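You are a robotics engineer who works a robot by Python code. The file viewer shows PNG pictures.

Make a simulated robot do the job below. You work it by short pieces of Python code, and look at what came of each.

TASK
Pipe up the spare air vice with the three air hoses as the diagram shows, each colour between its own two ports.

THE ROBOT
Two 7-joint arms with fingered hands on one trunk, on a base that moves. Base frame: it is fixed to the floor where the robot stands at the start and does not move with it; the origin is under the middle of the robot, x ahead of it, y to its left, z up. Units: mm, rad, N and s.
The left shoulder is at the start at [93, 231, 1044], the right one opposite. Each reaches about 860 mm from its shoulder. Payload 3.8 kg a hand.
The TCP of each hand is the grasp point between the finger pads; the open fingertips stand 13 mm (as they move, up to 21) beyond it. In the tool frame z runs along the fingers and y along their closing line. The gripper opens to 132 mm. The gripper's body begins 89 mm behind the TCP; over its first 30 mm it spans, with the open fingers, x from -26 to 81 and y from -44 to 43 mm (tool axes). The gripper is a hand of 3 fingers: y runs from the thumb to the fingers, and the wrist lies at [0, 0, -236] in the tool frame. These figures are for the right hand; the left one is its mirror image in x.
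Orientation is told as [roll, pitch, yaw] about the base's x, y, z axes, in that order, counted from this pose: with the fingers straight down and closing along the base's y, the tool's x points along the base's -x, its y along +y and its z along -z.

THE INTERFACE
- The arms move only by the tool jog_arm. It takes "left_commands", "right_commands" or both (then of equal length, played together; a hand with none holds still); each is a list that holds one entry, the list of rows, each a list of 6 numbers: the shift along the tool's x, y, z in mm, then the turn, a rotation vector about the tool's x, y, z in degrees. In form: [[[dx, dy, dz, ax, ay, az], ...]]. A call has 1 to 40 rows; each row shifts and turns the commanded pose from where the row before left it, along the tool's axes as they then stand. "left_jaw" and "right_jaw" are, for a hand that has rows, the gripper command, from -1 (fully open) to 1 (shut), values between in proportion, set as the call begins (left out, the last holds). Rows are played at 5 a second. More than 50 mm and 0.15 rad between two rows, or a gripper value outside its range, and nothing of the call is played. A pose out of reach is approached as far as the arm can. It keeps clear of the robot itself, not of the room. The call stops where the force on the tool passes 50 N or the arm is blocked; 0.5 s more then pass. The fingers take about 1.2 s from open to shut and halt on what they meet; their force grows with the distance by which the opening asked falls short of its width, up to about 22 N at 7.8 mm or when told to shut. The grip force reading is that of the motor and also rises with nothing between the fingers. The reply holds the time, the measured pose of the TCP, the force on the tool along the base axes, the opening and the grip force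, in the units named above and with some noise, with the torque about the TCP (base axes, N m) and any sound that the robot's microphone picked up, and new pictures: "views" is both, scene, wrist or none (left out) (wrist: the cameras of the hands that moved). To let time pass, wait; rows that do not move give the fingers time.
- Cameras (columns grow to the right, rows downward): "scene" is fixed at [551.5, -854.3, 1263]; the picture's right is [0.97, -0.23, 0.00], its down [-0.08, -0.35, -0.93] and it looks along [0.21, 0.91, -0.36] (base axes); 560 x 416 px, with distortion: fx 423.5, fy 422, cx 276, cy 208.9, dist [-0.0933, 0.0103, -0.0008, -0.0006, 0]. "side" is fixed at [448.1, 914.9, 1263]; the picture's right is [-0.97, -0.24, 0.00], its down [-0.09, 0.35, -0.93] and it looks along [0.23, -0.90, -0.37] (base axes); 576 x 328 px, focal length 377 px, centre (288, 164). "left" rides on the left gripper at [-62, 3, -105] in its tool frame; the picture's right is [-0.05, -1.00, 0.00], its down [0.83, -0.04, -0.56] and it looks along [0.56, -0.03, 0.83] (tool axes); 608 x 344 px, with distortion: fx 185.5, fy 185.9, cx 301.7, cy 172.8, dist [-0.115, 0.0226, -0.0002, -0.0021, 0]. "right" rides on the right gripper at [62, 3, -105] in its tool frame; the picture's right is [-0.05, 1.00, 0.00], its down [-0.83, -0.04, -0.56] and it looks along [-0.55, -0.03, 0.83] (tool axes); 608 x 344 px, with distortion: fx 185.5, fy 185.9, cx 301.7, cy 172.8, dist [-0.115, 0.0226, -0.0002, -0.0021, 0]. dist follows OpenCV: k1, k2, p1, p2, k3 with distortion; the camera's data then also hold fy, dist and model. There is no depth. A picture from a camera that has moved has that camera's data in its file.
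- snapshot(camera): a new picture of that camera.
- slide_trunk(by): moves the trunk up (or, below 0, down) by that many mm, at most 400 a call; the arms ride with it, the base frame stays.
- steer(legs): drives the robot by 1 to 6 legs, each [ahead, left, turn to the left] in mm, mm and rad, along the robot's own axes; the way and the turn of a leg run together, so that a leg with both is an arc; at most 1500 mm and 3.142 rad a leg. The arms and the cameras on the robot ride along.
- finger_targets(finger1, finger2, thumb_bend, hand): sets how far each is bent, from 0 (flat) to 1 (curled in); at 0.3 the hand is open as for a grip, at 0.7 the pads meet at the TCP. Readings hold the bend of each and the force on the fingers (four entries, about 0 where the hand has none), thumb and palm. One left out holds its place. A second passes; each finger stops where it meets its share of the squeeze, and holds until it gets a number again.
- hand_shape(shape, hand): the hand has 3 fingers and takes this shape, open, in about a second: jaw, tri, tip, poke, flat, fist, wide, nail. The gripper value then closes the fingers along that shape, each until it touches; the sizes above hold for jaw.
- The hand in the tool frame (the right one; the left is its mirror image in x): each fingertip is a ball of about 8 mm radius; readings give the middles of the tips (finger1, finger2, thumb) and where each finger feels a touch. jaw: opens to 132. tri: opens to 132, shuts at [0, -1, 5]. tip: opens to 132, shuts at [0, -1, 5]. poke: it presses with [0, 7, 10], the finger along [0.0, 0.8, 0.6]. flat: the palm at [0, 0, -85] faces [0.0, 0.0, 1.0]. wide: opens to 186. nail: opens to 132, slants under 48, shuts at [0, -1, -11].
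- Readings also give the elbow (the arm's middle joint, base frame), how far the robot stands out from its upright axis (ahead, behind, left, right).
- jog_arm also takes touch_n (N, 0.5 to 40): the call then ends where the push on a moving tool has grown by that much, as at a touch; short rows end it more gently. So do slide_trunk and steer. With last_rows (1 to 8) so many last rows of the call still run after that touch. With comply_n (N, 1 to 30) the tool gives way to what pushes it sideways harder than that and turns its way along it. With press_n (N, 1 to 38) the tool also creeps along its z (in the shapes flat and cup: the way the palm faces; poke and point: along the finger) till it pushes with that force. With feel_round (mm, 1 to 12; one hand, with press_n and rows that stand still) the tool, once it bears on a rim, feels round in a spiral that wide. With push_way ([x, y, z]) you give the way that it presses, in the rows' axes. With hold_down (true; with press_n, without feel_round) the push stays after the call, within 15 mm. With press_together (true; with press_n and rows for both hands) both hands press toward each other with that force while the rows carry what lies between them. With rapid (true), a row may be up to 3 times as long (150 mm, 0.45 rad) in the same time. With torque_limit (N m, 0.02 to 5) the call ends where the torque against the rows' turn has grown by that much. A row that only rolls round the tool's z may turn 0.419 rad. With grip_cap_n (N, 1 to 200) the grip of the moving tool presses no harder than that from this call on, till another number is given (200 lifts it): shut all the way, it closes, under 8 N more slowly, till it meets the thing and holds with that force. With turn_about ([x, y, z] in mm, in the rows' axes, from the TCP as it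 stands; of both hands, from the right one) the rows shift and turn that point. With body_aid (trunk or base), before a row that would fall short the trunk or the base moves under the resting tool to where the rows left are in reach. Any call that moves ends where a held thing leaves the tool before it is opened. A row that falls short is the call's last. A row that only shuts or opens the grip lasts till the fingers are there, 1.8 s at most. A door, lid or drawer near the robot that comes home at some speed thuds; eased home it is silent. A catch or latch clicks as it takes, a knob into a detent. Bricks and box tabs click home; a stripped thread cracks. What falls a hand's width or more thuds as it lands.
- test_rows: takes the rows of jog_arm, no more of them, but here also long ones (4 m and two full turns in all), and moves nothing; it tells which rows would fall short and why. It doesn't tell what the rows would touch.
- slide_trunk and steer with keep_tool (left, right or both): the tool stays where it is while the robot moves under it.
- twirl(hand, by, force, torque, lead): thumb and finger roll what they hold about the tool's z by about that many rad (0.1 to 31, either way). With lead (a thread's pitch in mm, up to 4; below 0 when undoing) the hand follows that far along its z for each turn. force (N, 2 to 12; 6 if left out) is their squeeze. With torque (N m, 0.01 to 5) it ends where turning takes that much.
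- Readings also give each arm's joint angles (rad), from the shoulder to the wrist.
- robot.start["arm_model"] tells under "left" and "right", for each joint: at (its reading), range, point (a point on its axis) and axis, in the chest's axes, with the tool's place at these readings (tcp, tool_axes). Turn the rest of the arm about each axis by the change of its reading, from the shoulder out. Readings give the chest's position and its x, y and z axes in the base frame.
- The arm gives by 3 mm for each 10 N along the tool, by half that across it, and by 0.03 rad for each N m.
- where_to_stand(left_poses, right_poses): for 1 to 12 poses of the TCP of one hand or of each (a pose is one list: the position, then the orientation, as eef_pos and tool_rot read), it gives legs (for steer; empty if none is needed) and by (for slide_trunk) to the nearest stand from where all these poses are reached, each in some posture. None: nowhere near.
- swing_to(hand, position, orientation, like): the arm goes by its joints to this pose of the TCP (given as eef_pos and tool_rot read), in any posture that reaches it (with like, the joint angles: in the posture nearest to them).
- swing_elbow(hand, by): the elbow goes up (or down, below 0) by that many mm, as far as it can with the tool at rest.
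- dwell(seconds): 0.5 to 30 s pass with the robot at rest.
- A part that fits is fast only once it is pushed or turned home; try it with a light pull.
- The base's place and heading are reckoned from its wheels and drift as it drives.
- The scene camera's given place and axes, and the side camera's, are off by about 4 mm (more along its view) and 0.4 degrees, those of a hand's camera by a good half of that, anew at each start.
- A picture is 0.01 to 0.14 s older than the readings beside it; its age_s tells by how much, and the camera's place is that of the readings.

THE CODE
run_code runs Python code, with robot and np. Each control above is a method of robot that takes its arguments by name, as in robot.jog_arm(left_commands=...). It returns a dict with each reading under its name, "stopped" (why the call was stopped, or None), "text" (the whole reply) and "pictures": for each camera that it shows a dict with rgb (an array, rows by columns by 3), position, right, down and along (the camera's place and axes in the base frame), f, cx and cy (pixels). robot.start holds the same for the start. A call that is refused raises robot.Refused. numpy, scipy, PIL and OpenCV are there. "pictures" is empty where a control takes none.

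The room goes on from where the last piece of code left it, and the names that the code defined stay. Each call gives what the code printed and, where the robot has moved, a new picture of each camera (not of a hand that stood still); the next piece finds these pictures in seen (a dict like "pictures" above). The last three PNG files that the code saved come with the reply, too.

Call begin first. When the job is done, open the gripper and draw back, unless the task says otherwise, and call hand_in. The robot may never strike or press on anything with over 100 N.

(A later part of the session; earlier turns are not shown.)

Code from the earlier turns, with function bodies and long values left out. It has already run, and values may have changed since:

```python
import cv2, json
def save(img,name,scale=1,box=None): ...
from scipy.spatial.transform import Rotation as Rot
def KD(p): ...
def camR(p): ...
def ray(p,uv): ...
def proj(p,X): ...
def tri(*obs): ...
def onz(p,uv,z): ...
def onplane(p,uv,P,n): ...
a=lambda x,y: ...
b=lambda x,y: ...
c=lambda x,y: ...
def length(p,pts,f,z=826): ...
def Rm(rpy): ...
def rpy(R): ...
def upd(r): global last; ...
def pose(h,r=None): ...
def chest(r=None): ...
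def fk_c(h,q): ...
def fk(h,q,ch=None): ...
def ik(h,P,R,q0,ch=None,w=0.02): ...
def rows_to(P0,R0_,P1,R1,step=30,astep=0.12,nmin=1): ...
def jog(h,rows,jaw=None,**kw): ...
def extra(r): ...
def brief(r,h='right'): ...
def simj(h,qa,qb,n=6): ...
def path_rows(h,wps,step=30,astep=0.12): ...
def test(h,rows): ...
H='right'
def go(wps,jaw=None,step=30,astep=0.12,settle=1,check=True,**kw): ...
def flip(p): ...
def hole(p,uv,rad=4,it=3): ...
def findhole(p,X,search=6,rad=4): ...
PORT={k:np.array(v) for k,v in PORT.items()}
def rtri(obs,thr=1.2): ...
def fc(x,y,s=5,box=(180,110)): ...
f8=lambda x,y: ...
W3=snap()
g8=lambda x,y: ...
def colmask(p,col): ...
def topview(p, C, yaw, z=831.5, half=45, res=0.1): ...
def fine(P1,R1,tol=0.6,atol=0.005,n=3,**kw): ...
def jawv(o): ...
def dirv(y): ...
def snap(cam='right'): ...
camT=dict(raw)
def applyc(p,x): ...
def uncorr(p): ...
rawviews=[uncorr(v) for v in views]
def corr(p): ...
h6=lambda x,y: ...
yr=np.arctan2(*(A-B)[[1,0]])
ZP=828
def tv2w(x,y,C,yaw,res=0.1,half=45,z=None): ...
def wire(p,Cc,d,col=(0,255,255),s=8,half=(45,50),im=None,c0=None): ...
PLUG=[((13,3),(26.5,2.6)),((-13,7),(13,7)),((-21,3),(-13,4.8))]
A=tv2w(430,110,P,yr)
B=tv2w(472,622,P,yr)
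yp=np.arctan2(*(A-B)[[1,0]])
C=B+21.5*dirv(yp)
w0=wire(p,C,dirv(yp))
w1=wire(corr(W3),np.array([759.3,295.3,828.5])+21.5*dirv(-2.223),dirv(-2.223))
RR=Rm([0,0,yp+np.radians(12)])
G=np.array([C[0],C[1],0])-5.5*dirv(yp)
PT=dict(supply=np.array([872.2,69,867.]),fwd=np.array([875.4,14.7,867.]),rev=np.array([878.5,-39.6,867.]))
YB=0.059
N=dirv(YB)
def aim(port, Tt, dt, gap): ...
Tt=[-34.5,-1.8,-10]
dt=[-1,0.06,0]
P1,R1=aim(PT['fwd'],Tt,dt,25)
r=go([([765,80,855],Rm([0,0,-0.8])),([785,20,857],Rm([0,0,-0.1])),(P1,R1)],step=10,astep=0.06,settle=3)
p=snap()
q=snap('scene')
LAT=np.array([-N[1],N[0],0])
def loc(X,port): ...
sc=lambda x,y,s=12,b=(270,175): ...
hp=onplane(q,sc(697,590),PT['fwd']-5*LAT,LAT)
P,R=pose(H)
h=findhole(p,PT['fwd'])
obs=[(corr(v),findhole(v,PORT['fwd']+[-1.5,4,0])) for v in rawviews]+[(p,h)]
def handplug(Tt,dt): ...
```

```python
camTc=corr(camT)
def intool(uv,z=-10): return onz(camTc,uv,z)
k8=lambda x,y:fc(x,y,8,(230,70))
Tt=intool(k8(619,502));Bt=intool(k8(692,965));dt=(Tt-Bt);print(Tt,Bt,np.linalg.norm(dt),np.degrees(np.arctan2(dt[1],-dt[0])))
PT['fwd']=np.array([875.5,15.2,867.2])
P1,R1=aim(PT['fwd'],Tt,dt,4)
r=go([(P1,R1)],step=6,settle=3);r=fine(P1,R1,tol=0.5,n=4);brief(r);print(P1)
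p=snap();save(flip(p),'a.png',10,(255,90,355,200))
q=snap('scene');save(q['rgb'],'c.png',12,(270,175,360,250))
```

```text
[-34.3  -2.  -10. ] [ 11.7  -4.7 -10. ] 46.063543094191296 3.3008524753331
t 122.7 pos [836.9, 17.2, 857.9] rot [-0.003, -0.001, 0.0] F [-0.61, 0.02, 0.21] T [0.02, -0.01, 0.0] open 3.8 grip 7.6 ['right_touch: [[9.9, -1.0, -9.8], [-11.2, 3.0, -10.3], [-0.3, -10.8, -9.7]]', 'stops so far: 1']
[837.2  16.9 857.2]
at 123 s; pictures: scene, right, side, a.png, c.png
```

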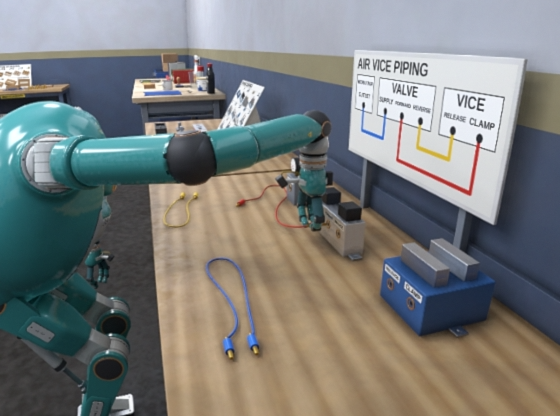

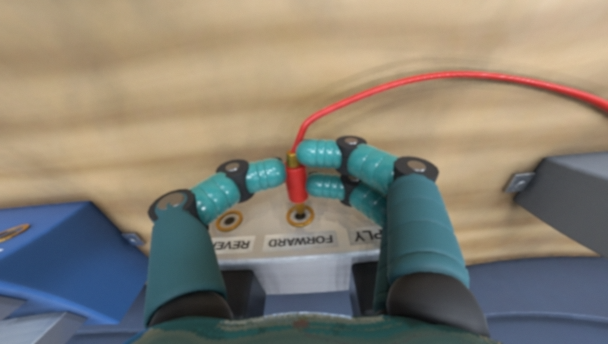

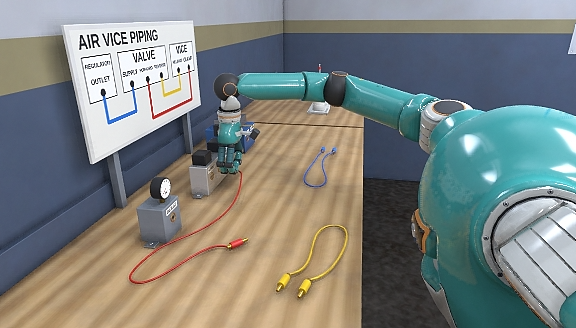

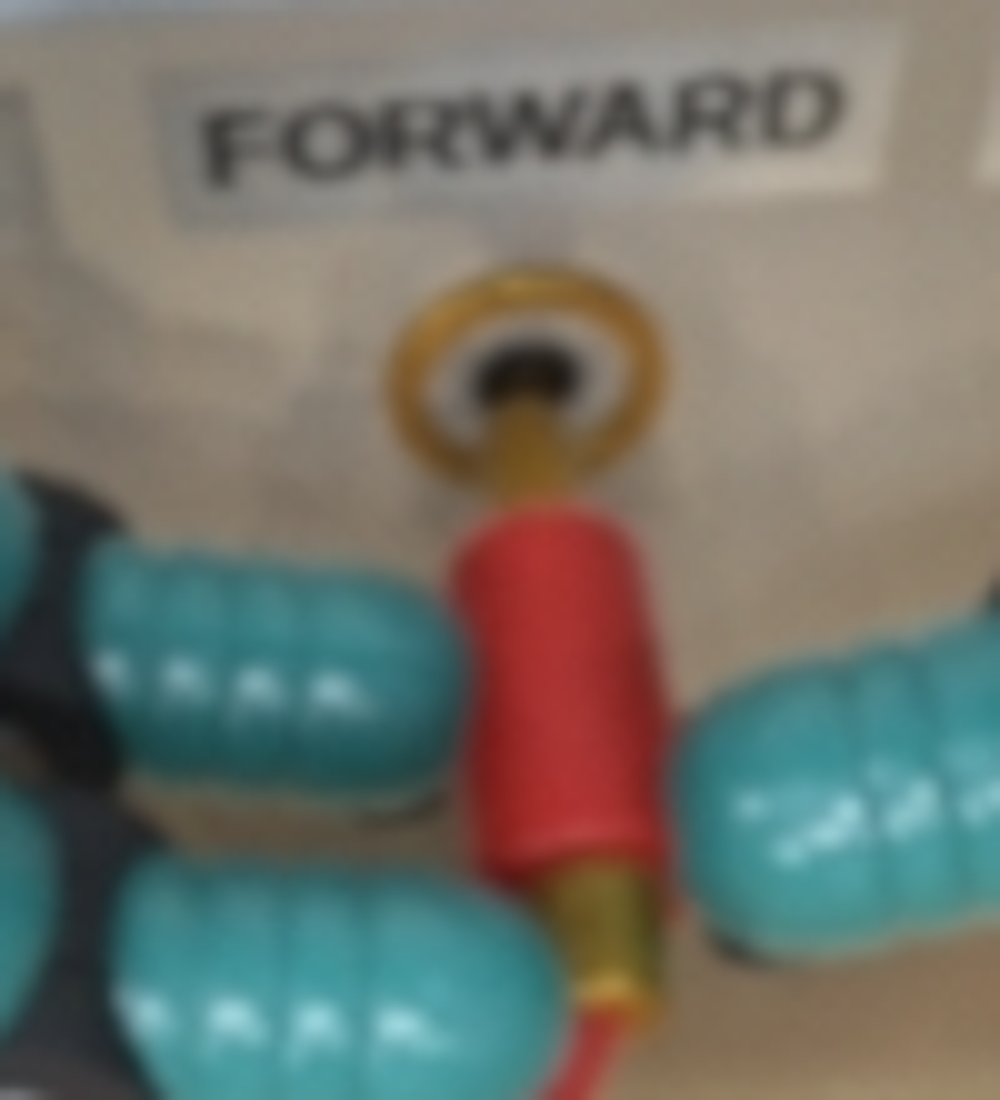

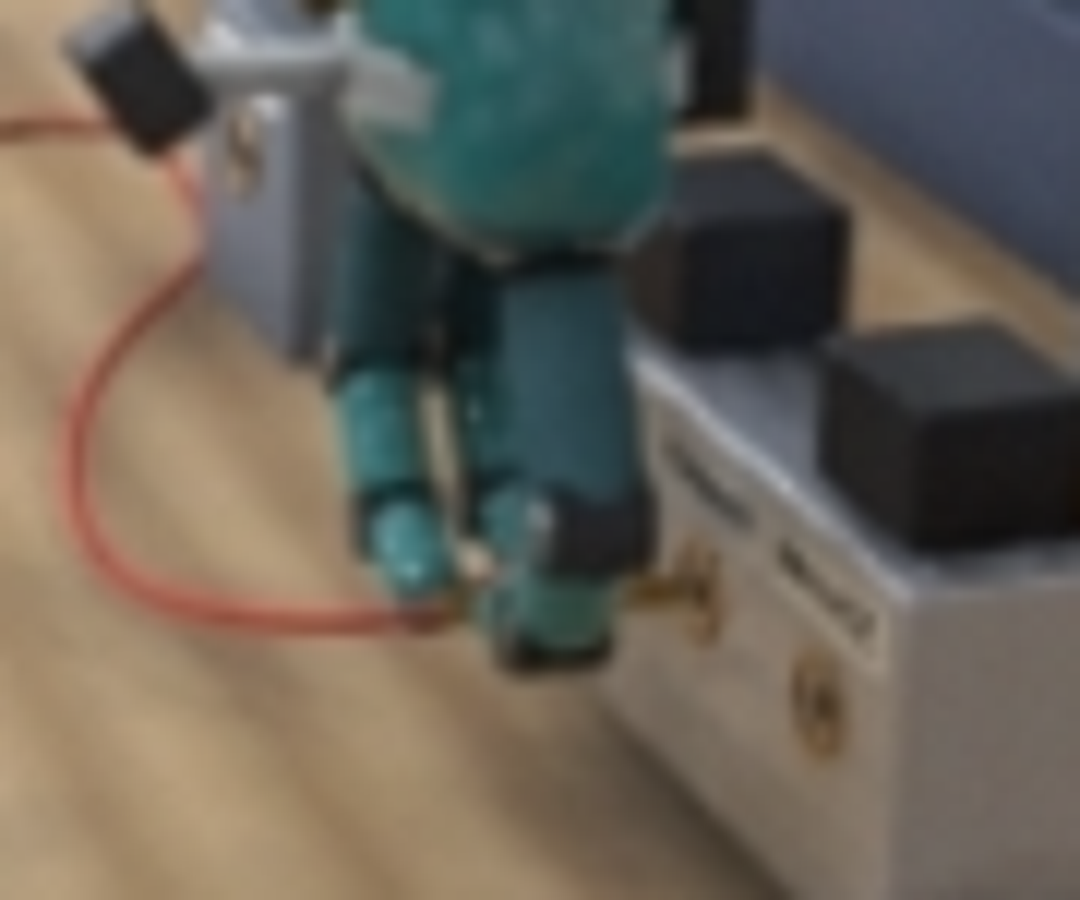

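```python
def tiploc(port):
    P,R=pose(H);return loc(P+R@Tt,port)
def push(dist,step=1.0,touch=4,v=None,**kw):
    P,R=pose(H);d=R.T@(N if v is None else np.array(v,float));n=int(round(abs(dist)/step))
    return jog(H,[list(map(float,np.sign(dist)*step*d))+[0.,0,0]]*n+[[0.]*6]*2,touch_n=touch,**kw)
for i in range(4):
    r=push(4);brief(r);print('tip',tiploc(PT['fwd']),r['right_finger forces'])
    if r['stopped']:break
p=snap();save(flip(p),'a.png',8,(230,90,380,210))
```

```text
t 124.1 pos [840.7, 18.0, 857.9] rot [-0.003, -0.001, 0.002] F [-0.19, 0.38, -0.26] T [0.03, 0.01, 0.02] open 3.8 grip 8.4 ['right_touch: [[10.1, -0.9, -10.1], [-11.9, 2.6, -10.1], [0.0, -11.2, -10.1]]', 'stops so far: 1']
tip [-0.5  0.9  0.7] [2.0, 4.7, 0.0, 0.1, 9.2, 0.0]
t 125.5 pos [845.2, 18.1, 856.6] rot [-0.003, -0.001, 0.0] F [-1.35, -1.01, -0.24] T [0.0, 0.0, 0.0] open 3.6 grip 7.9 ['right_touch: [[10.6, -0.4, -10.9], [-11.5, 2.4, -9.2], [-0.6, -11.0, -10.1]]', 'stops so far: 1']
tip [ 4.   0.7 -0.6] [2.0, 4.0, 0.0, 0.0, 10.1, 0.0]
t 127.4 pos [848.0, 17.4, 858.6] rot [-0.003, -0.002, 0.0] F [-5.63, -0.91, -0.04] T [-0.01, -0.02, -0.04] open 3.6 grip 7.9 ['right_touch: [[11.3, -0.9, -9.1], [-11.3, 2.3, -8.8], [0.9, -10.3, -9.9]]', 'stops so far: 1', "stopped in row 6 (right hand): the force on the tool changed by as much as was asked; the commanded pose now lies on the row's line, as far along as the tool got"]
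tip [ 6.7 -0.2  1.5] [2.0, 4.6, 0.0, 0.0, 9.7, 0.1]
at 127 s; pictures: scene, right, side, a.png
```

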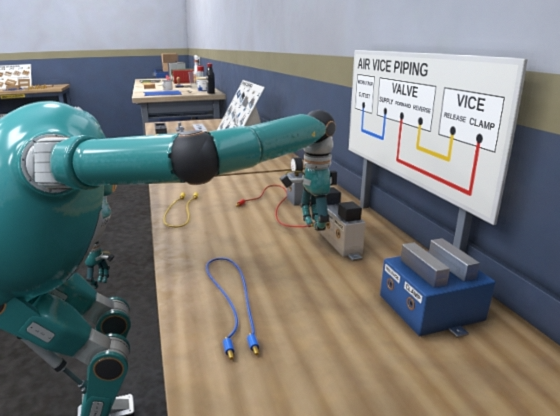

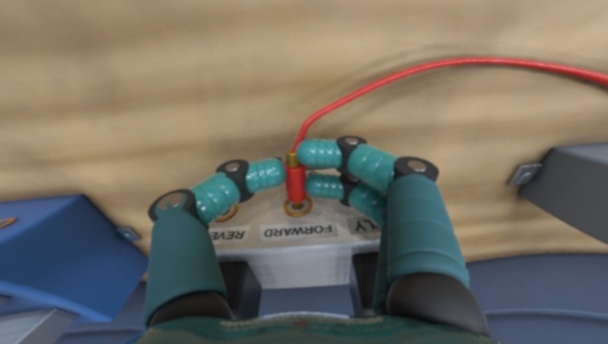

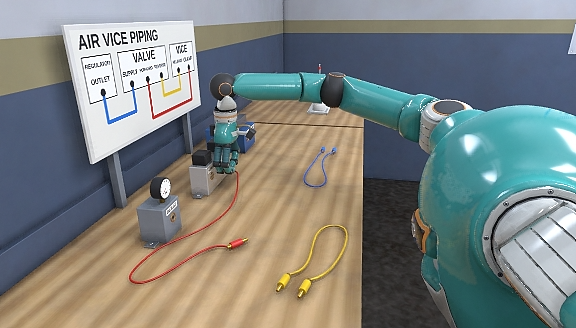

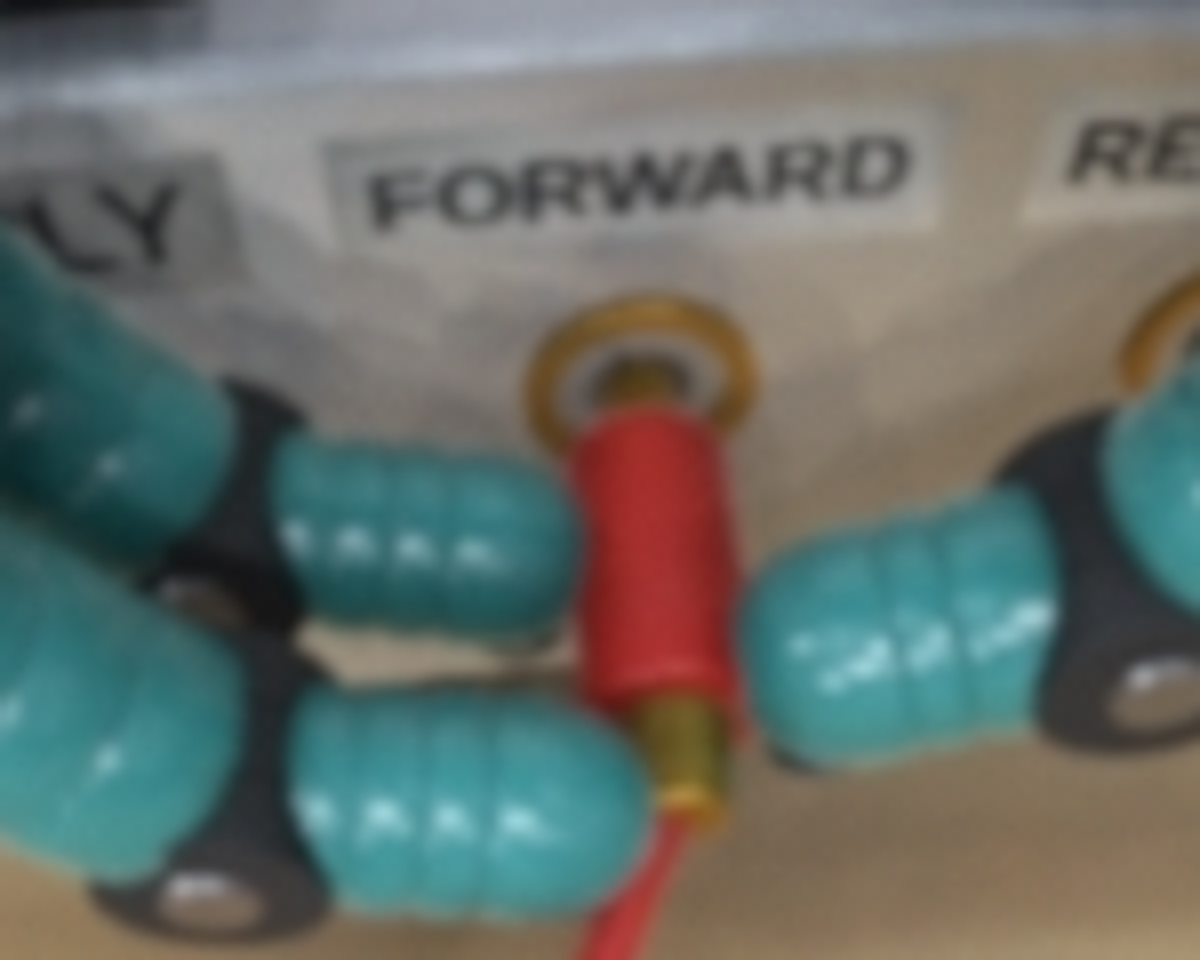

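```python
for i in range(4):
    r=push(2,touch=6);brief(r);print('tip',tiploc(PT['fwd']),r['right_finger forces'])
    if r['stopped'] or r['right_ft_force'][0]<-14:break
p=snap();save(flip(p),'a.png',8,(230,90,380,210))
```

```text
t 128.3 pos [850.0, 17.5, 857.8] rot [-0.003, -0.001, 0.0] F [-4.18, -0.61, 0.36] T [0.03, -0.01, -0.07] open 3.6 grip 8.7 ['right_touch: [[10.4, -1.1, -8.4], [-11.8, 3.4, -9.1], [0.0, -11.3, -9.9]]', 'stops so far: 1']
tip [ 8.8 -0.2  0.6] [1.8, 4.7, 0.0, 0.0, 9.5, 0.0]
t 129.3 pos [849.9, 17.1, 857.2] rot [-0.003, 0.001, 0.0] F [-6.65, -1.04, -0.23] T [-0.02, -0.05, -0.05] open 3.6 grip 8.1 ['right_touch: [[10.7, -1.0, -9.2], [-11.4, 2.8, -8.9], [0.0, -10.7, -10.5]]', 'stops so far: 1']
tip [ 8.6 -0.6 -0. ] [1.7, 4.5, 0.0, 0.2, 9.9, 0.0]
t 130.3 pos [851.7, 17.8, 857.3] rot [-0.003, 0.001, 0.0] F [-8.65, -0.93, -0.76] T [0.01, -0.09, -0.05] open 3.4 grip 8.1 ['right_touch: [[9.8, -1.0, -9.2], [-12.5, 3.4, -8.5], [0.5, -11.3, -10.2]]', 'stops so far: 1']
tip [10.5  0.   0.1] [1.5, 4.8, 0.1, 0.0, 10.0, 0.0]
t 131.3 pos [853.3, 17.8, 858.6] rot [-0.003, 0.001, 0.0] F [-9.67, -1.13, 0.63] T [0.03, -0.09, -0.04] open 3.4 grip 8.0 ['right_touch: [[10.4, 0.0, -9.0], [-11.4, 2.6, -7.8], [0.1, -11.2, -10.3]]', 'stops so far: 1']
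tip [12.1 -0.1  1.4] [2.4, 4.7, 0.1, 0.1, 9.1, 0.0]
at 131 s; pictures: scene, right, side, a.png
```

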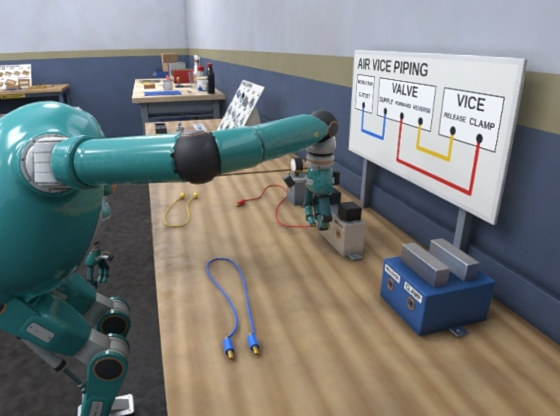

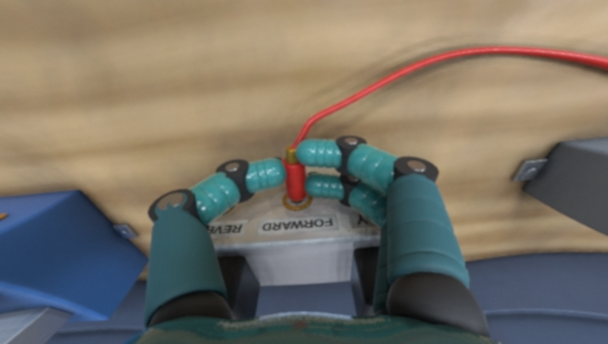

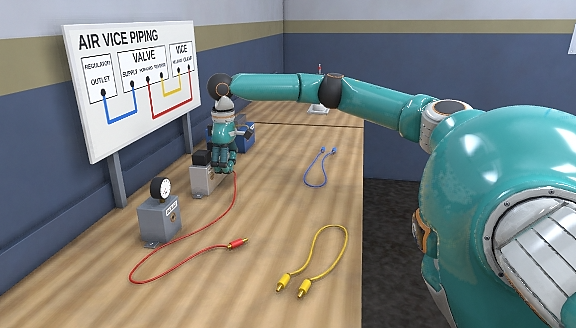

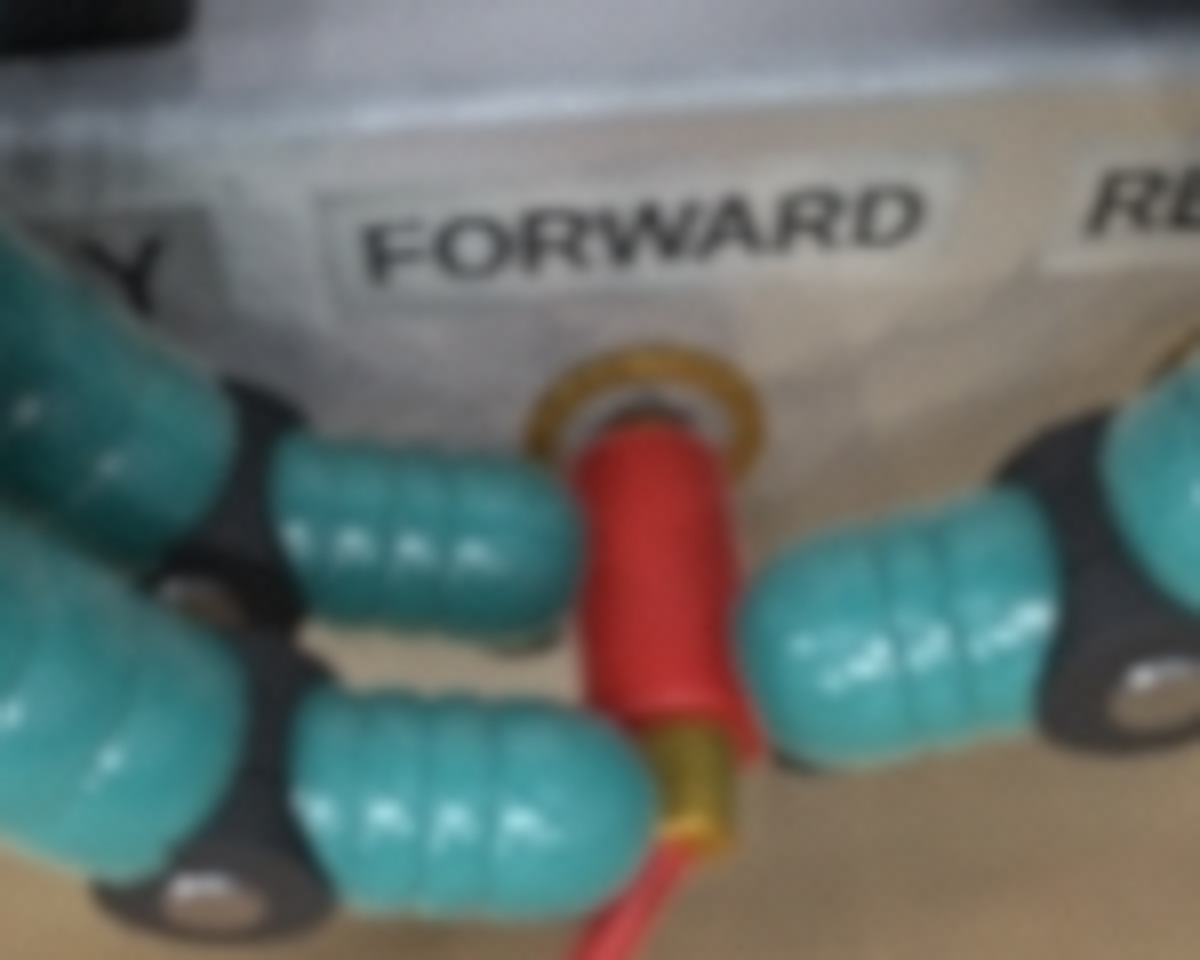

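```python
r=jog(H,[[0]*6]*5,jaw=1,grip_cap_n=20);brief(r);print(r['right_finger forces'])
for i in range(3):
    r=push(2,touch=6);brief(r);print('tip',tiploc(PT['fwd']),r['right_finger forces'])
    if r['stopped'] or r['right_ft_force'][0]<-16 or 'click' in r['text']:break
p=snap();save(flip(p),'a.png',8,(230,90,380,210))
```

```text
t 132.4 pos [853.5, 17.6, 858.7] rot [-0.003, 0.001, 0.0] F [-9.49, -1.13, 0.72] T [0.0, -0.1, -0.07] open 2.0 grip 19.5 ['right_touch: [[9.9, -0.7, -7.4], [-11.7, 3.8, -9.6], [0.4, -11.3, -10.0]]', 'stops so far: 1']
[6.4, 9.0, 0.1, 0.0, 19.9, 0.1]
t 133.7 pos [853.5, 16.9, 857.1] rot [-0.004, 0.001, 0.0] F [-12.45, -1.73, 0.44] T [0.05, -0.09, -0.04] open 1.7 grip 19.5 ['right_touch: [[9.1, -0.6, -7.4], [-11.7, 3.1, -9.2], [0.4, -10.9, -9.1]]', 'stops so far: 1']
tip [12.2 -1.  -0.1] [6.4, 9.0, 0.1, 0.1, 20.3, 0.0]
t 134.7 pos [855.4, 17.3, 857.9] rot [-0.005, 0.003, 0.0] F [-15.3, -2.88, 0.31] T [0.04, -0.18, -0.04] open 1.6 grip 19.8 ['right_touch: [[9.9, -0.4, -7.9], [-12.4, 3.5, -9.4], [0.3, -10.9, -9.8]]', 'stops so far: 1']
tip [14.2 -0.7  0.6] [6.4, 9.8, 0.1, 0.1, 21.4, 0.0]
at 135 s; pictures: scene, side, a.png
```

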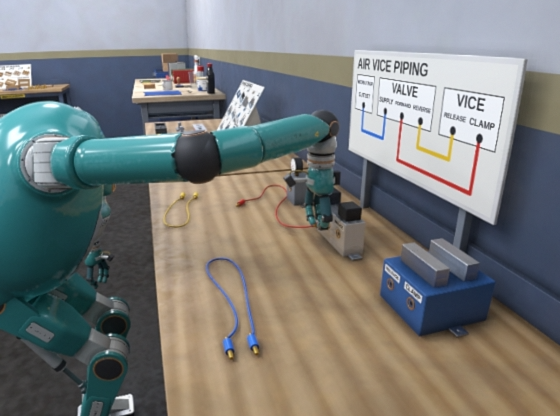

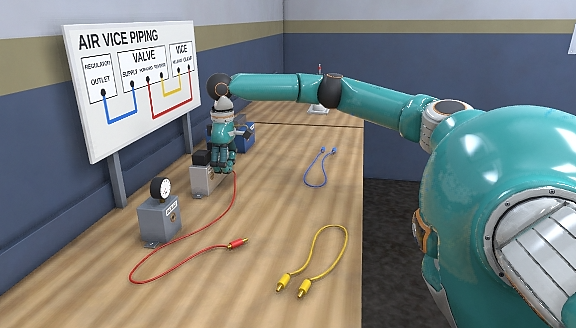

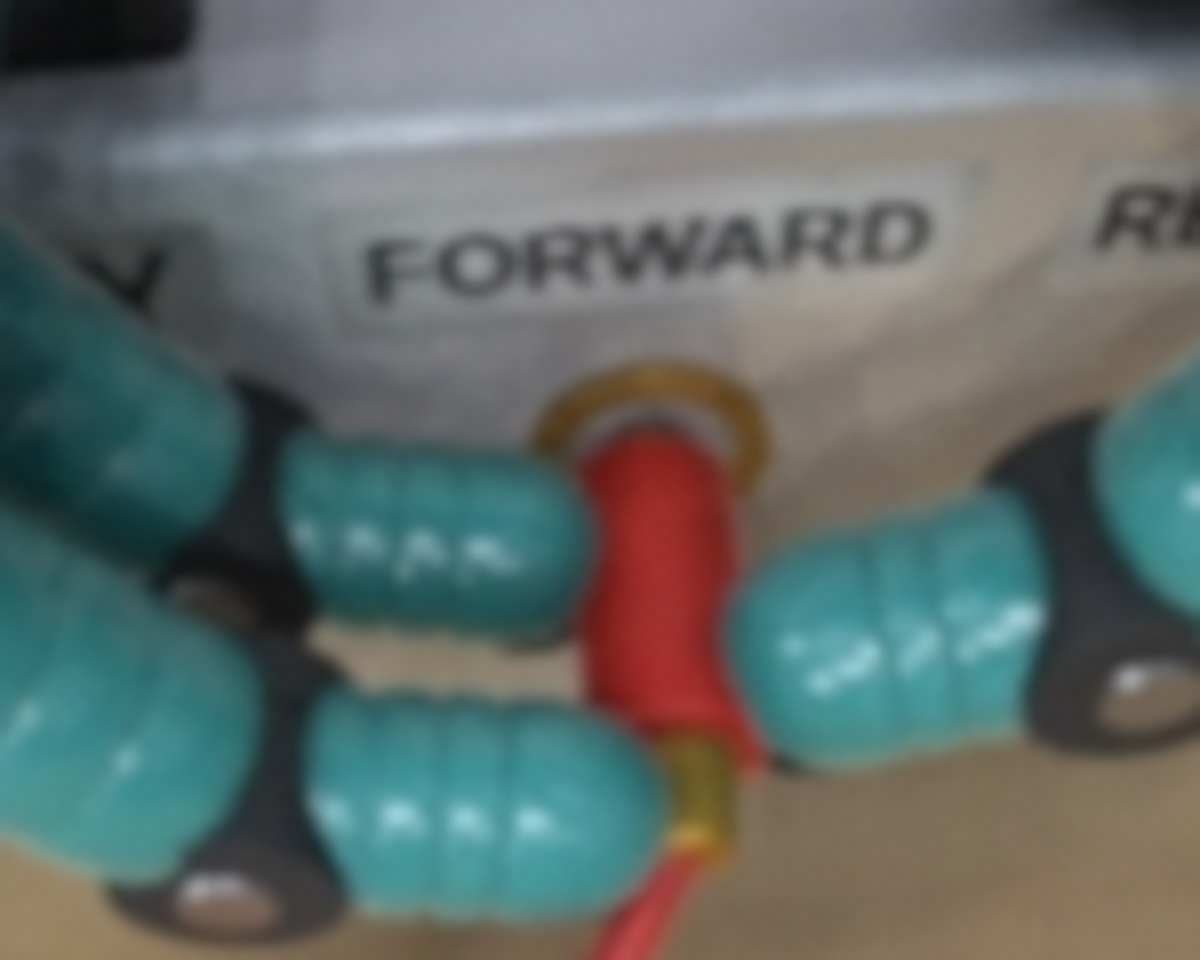

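```python
P,R=pose(H)
r=jog(H,[list(map(float,R.T@(-1.0*N)))+[0,0,0]]*4+[[0.]*6]*3);brief(r);print('tip',tiploc(PT['fwd']),r['right_finger forces'])
p1=snap()
r=jog(H,[[0]*6]*7,jaw=jawv(21));brief(r)
p2=snap()
save(np.hstack([flip(p1)[110:210,265:355],flip(p2)[110:210,265:355]]),'a.png',8)
q=snap('scene');save(q['rgb'],'c.png',12,(270,175,360,250))
```

```text
t 136.2 pos [855.0, 17.3, 858.3] rot [-0.005, -0.001, 0.001] F [-4.78, -2.72, -0.09] T [-0.01, -0.07, -0.03] open 1.5 grip 20.1 ['right_touch: [[9.8, -0.9, -8.3], [-11.9, 3.0, -9.1], [0.7, -10.5, -8.3]]', 'stops so far: 1']
tip [13.7 -0.6  1.1] [5.8, 8.7, 0.1, 0.1, 21.0, 0.1]
t 139.2 pos [853.8, 16.7, 857.7] rot [-0.003, -0.001, 0.002] F [0.02, -0.22, -0.11] T [0.02, 0.0, -0.05] open 22.1 grip 0.1 ['stops so far: 1']
at 139 s; pictures: scene, right, side, a.png, c.png
```

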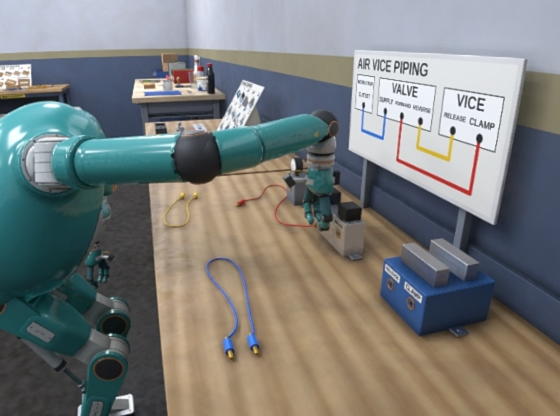

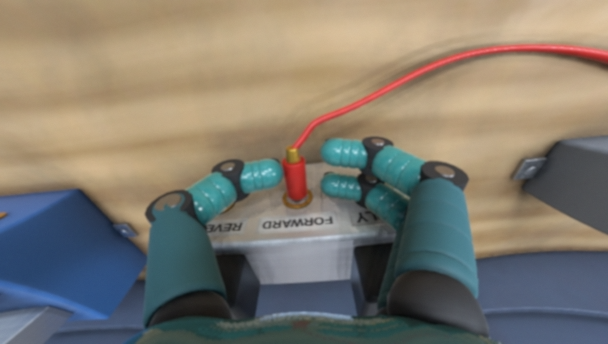

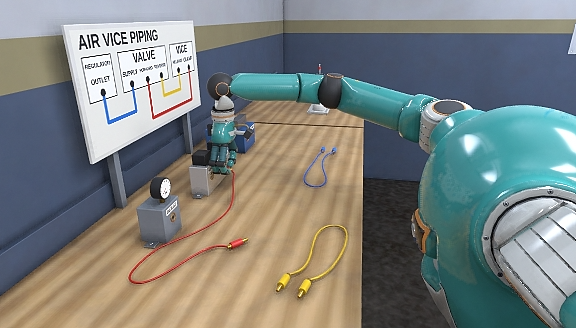

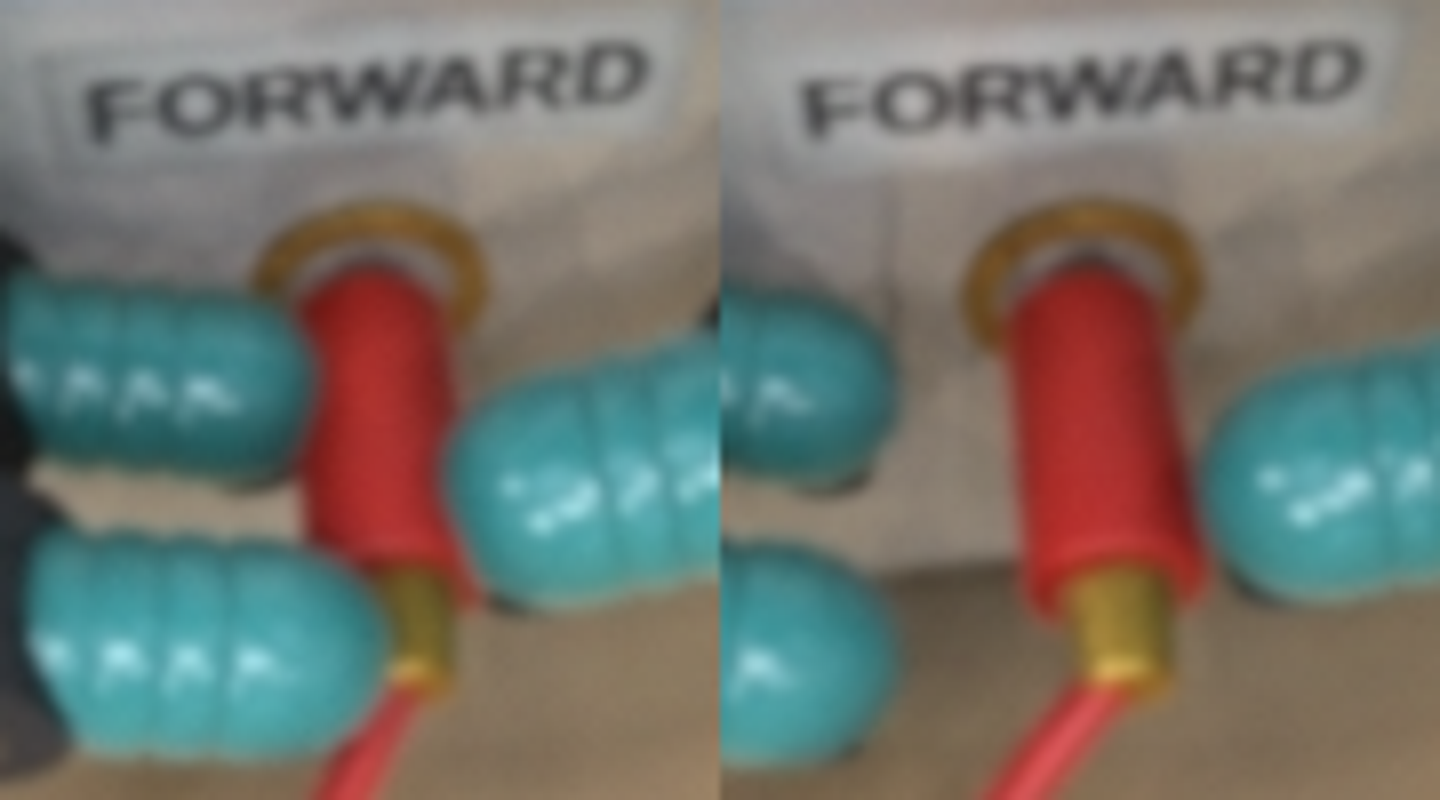

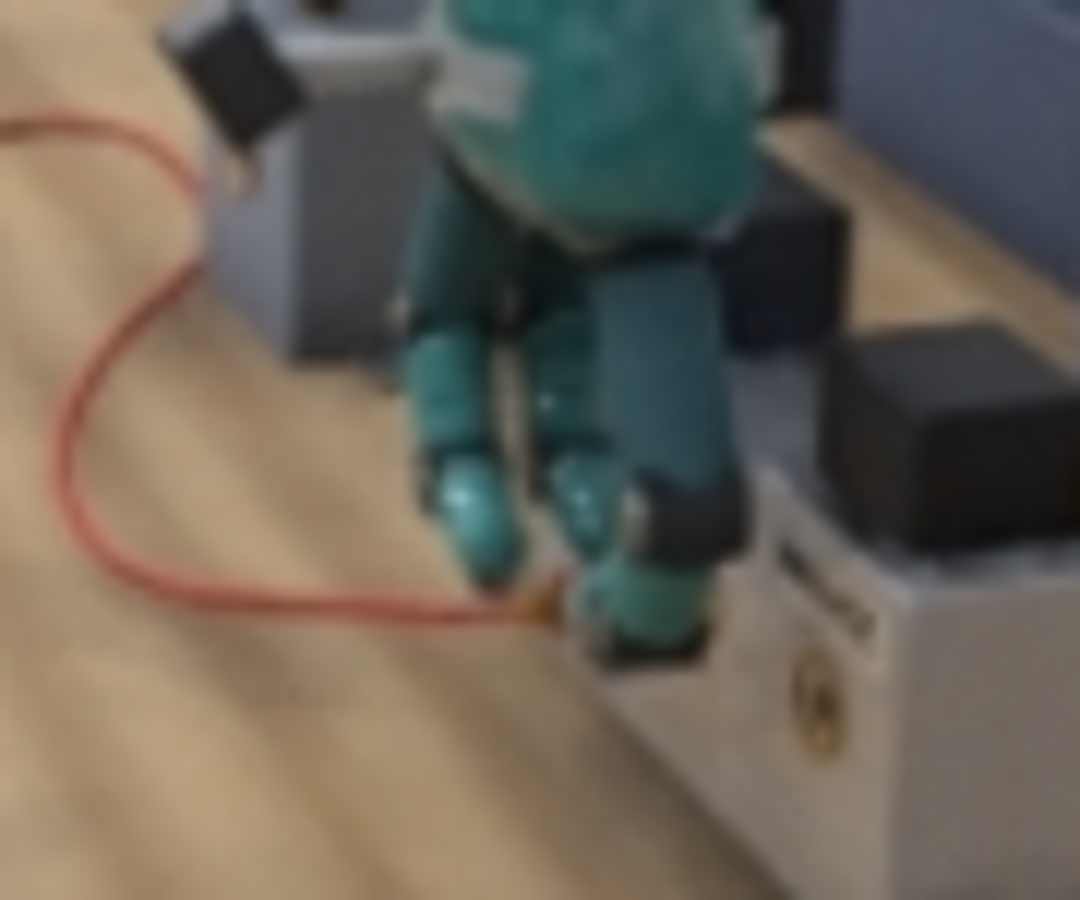

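```python
def ringov(p,port,depths,s=8,half=(35,45)):
    ims=[]
    for dep in depths:
        c0=proj(p,port-18*N)
        im=wire(p,port+(dep-26.5)*N,N,s=s,half=half,c0=c0)
        x0=int(607-c0[0]-half[0]);y0=int(343-c0[1]-half[1]);th=np.linspace(0,2*np.pi,60)
        for rad in (10.5,):
            qq=proj(p,port+rad*(np.cos(th)[:,None]*LAT+np.sin(th)[:,None]*np.array([0,0,1.])))
            cv2.polylines(im,[np.c_[(607-qq[:,0]-x0+.5)*s,(343-qq[:,1]-y0+.5)*s].astype(np.int32)],True,(0,255,0),1)
        ims.append(im)
    return np.hstack(ims)
save(ringov(p2,PT['fwd'],[10,13.5]),'a.png')
Rg=Rm([0,0,YB+0.05]);Pg=PT['fwd']+(10.5-26.5-8.5)*N+[0,0,-9.5]
r=go([(Pg,Rg)],step=2,astep=0.03,settle=3);r=fine(Pg,Rg,tol=0.8);brief(r);print(Pg)
p3=snap();save(ringov(p3,PT['fwd'],[10,13.5],half=(45,45)),'b.png')
```

```text
t 142.8 pos [851.6, 14.8, 860.4] rot [-0.004, -0.001, 0.116] F [-0.17, 0.27, 0.07] T [-0.03, 0.0, 0.01] open 22.1 grip 0.0 ['stops so far: 1']
[851.   13.8 857.7]
at 143 s; pictures: scene, right, side, a.png, b.png
```

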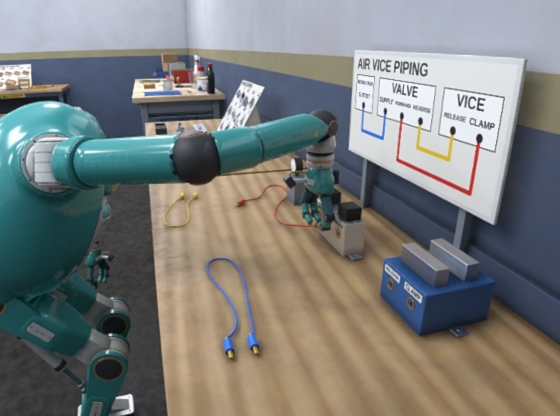

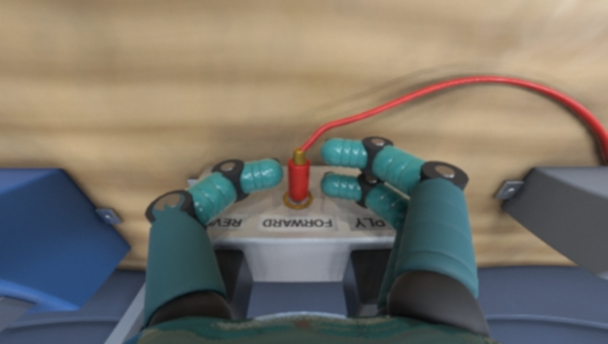

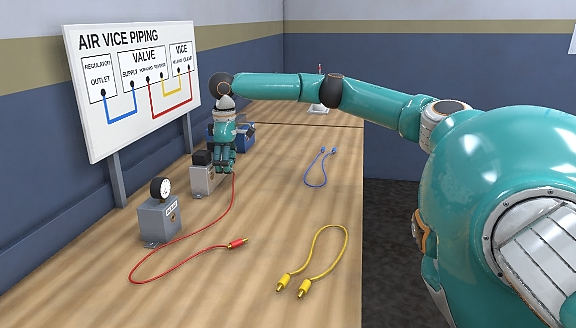

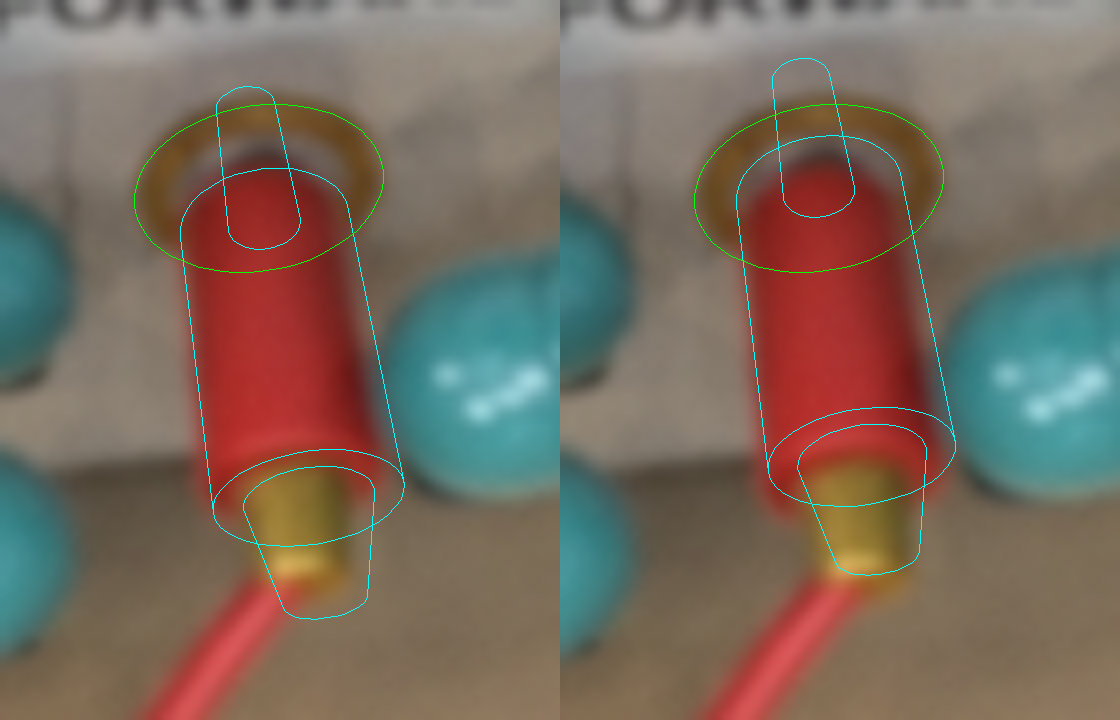

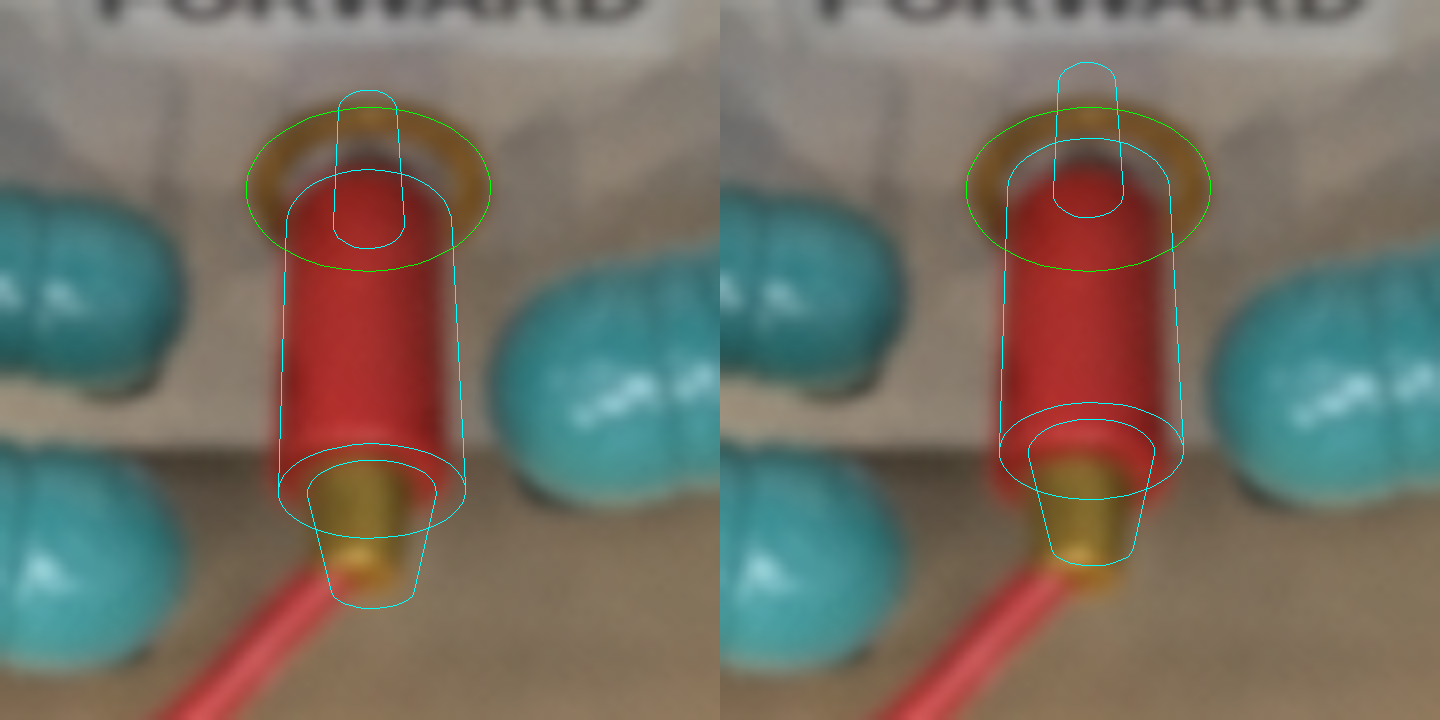

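```python
r=jog(H,[[0.3,-0.3,2.2,0,0,0]]+[[0.]*6]*3);brief(r)
r=jog(H,[[0]*6]*8,jaw=1,grip_cap_n=20);brief(r);print(r['right_finger forces'])
p0=snap();print('tip',tiploc(PT['fwd']))
for i in range(6):
    r=push(2,touch=9);brief(r);print('tip',tiploc(PT['fwd']),r['right_finger forces'])
    if r['stopped'] or r['right_mean force'][0]<-21 or 'click' in r['text']:break
p=snap();save(np.hstack([flip(p0)[110:210,265:355],flip(p)[110:210,265:355]]),'a.png',8)
```

```text
t 143.7 pos [851.0, 14.6, 858.6] rot [-0.004, -0.001, 0.116] F [-0.1, 0.06, 0.06] T [0.03, -0.01, -0.02] open 22.1 grip 0.0 ['stops so far: 1']
t 146.1 pos [850.8, 14.2, 859.1] rot [-0.004, -0.003, 0.114] F [-0.61, 0.28, 0.34] T [0.01, -0.03, -0.08] open 2.6 grip 20.3 ['right_touch: [[11.0, 0.4, -8.1], [-9.8, 3.4, -5.9], [-1.4, -10.0, -6.7]]', 'stops so far: 1']
[3.6, 8.6, 0.1, 0.2, 19.6, 0.0]
tip [9.6 0.4 2. ]
t 147.1 pos [850.9, 14.1, 859.1] rot [-0.004, 0.0, 0.114] F [-5.36, 0.15, 0.2] T [0.0, -0.02, -0.06] open 2.4 grip 19.5 ['right_touch: [[10.4, -0.1, -7.1], [-9.7, 2.8, -5.3], [-1.4, -9.9, -7.2]]', 'stops so far: 1']
tip [9.7 0.3 1.9] [3.8, 9.0, 0.0, 0.0, 18.8, 0.0]
t 148.1 pos [851.3, 14.2, 858.6] rot [-0.004, 0.0, 0.114] F [-10.97, -0.8, 1.06] T [0.05, -0.05, -0.07] open 2.3 grip 20.0 ['right_touch: [[11.6, -0.1, -8.2], [-8.3, 3.0, -6.9], [0.2, -9.8, -8.1]]', 'stops so far: 1']
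tip [10.1  0.3  1.4] [4.1, 9.3, 0.0, 0.1, 20.1, 0.1]
t 149.1 pos [851.6, 13.3, 857.6] rot [-0.003, 0.002, 0.113] F [-14.83, -1.52, 1.18] T [-0.02, -0.12, -0.12] open 2.3 grip 19.7 ['right_touch: [[10.8, -0.4, -8.0], [-10.3, 2.9, -7.0], [0.2, -9.5, -7.7]]', 'stops so far: 1']
tip [10.4 -0.6  0.3] [4.4, 9.3, 0.1, 0.1, 20.8, 0.0]
t 150.1 pos [855.8, 14.0, 857.5] rot [-0.003, 0.002, 0.114] F [-13.6, -0.06, 0.87] T [0.0, -0.13, -0.06] open 2.0 grip 20.8 ['right_touch: [[10.5, -0.1, -8.5], [-11.2, 2.9, -6.5], [0.5, -10.4, -7.8]]', 'stops so far: 1']
tip [14.6 -0.1  0.2] [5.2, 9.8, 0.0, 0.0, 20.5, 0.0]
t 151.1 pos [855.3, 13.3, 857.7] rot [-0.003, 0.002, 0.113] F [-14.77, -0.86, 0.37] T [0.02, -0.11, -0.08] open 2.0 grip 19.8 ['right_touch: [[11.2, 0.0, -6.8], [-10.9, 3.0, -7.3], [0.0, -10.3, -8.1]]', 'heard: snap', 'stops so far: 1']
tip [14.1 -0.8  0.4] [5.2, 9.4, 0.0, 0.0, 20.9, 0.0]
t 152.1 pos [855.7, 13.4, 857.7] rot [-0.003, 0.004, 0.111] F [-16.89, -0.93, 1.01] T [0.02, -0.11, -0.11] open 2.0 grip 20.1 ['right_touch: [[12.3, -0.5, -7.6], [-10.4, 3.3, -7.6], [0.2, -10.7, -7.3]]', 'stops so far: 1']
tip [14.5 -0.8  0.4] [5.5, 9.4, 0.0, 0.0, 21.1, 0.0]
at 152 s; pictures: scene, right, side, a.png
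```

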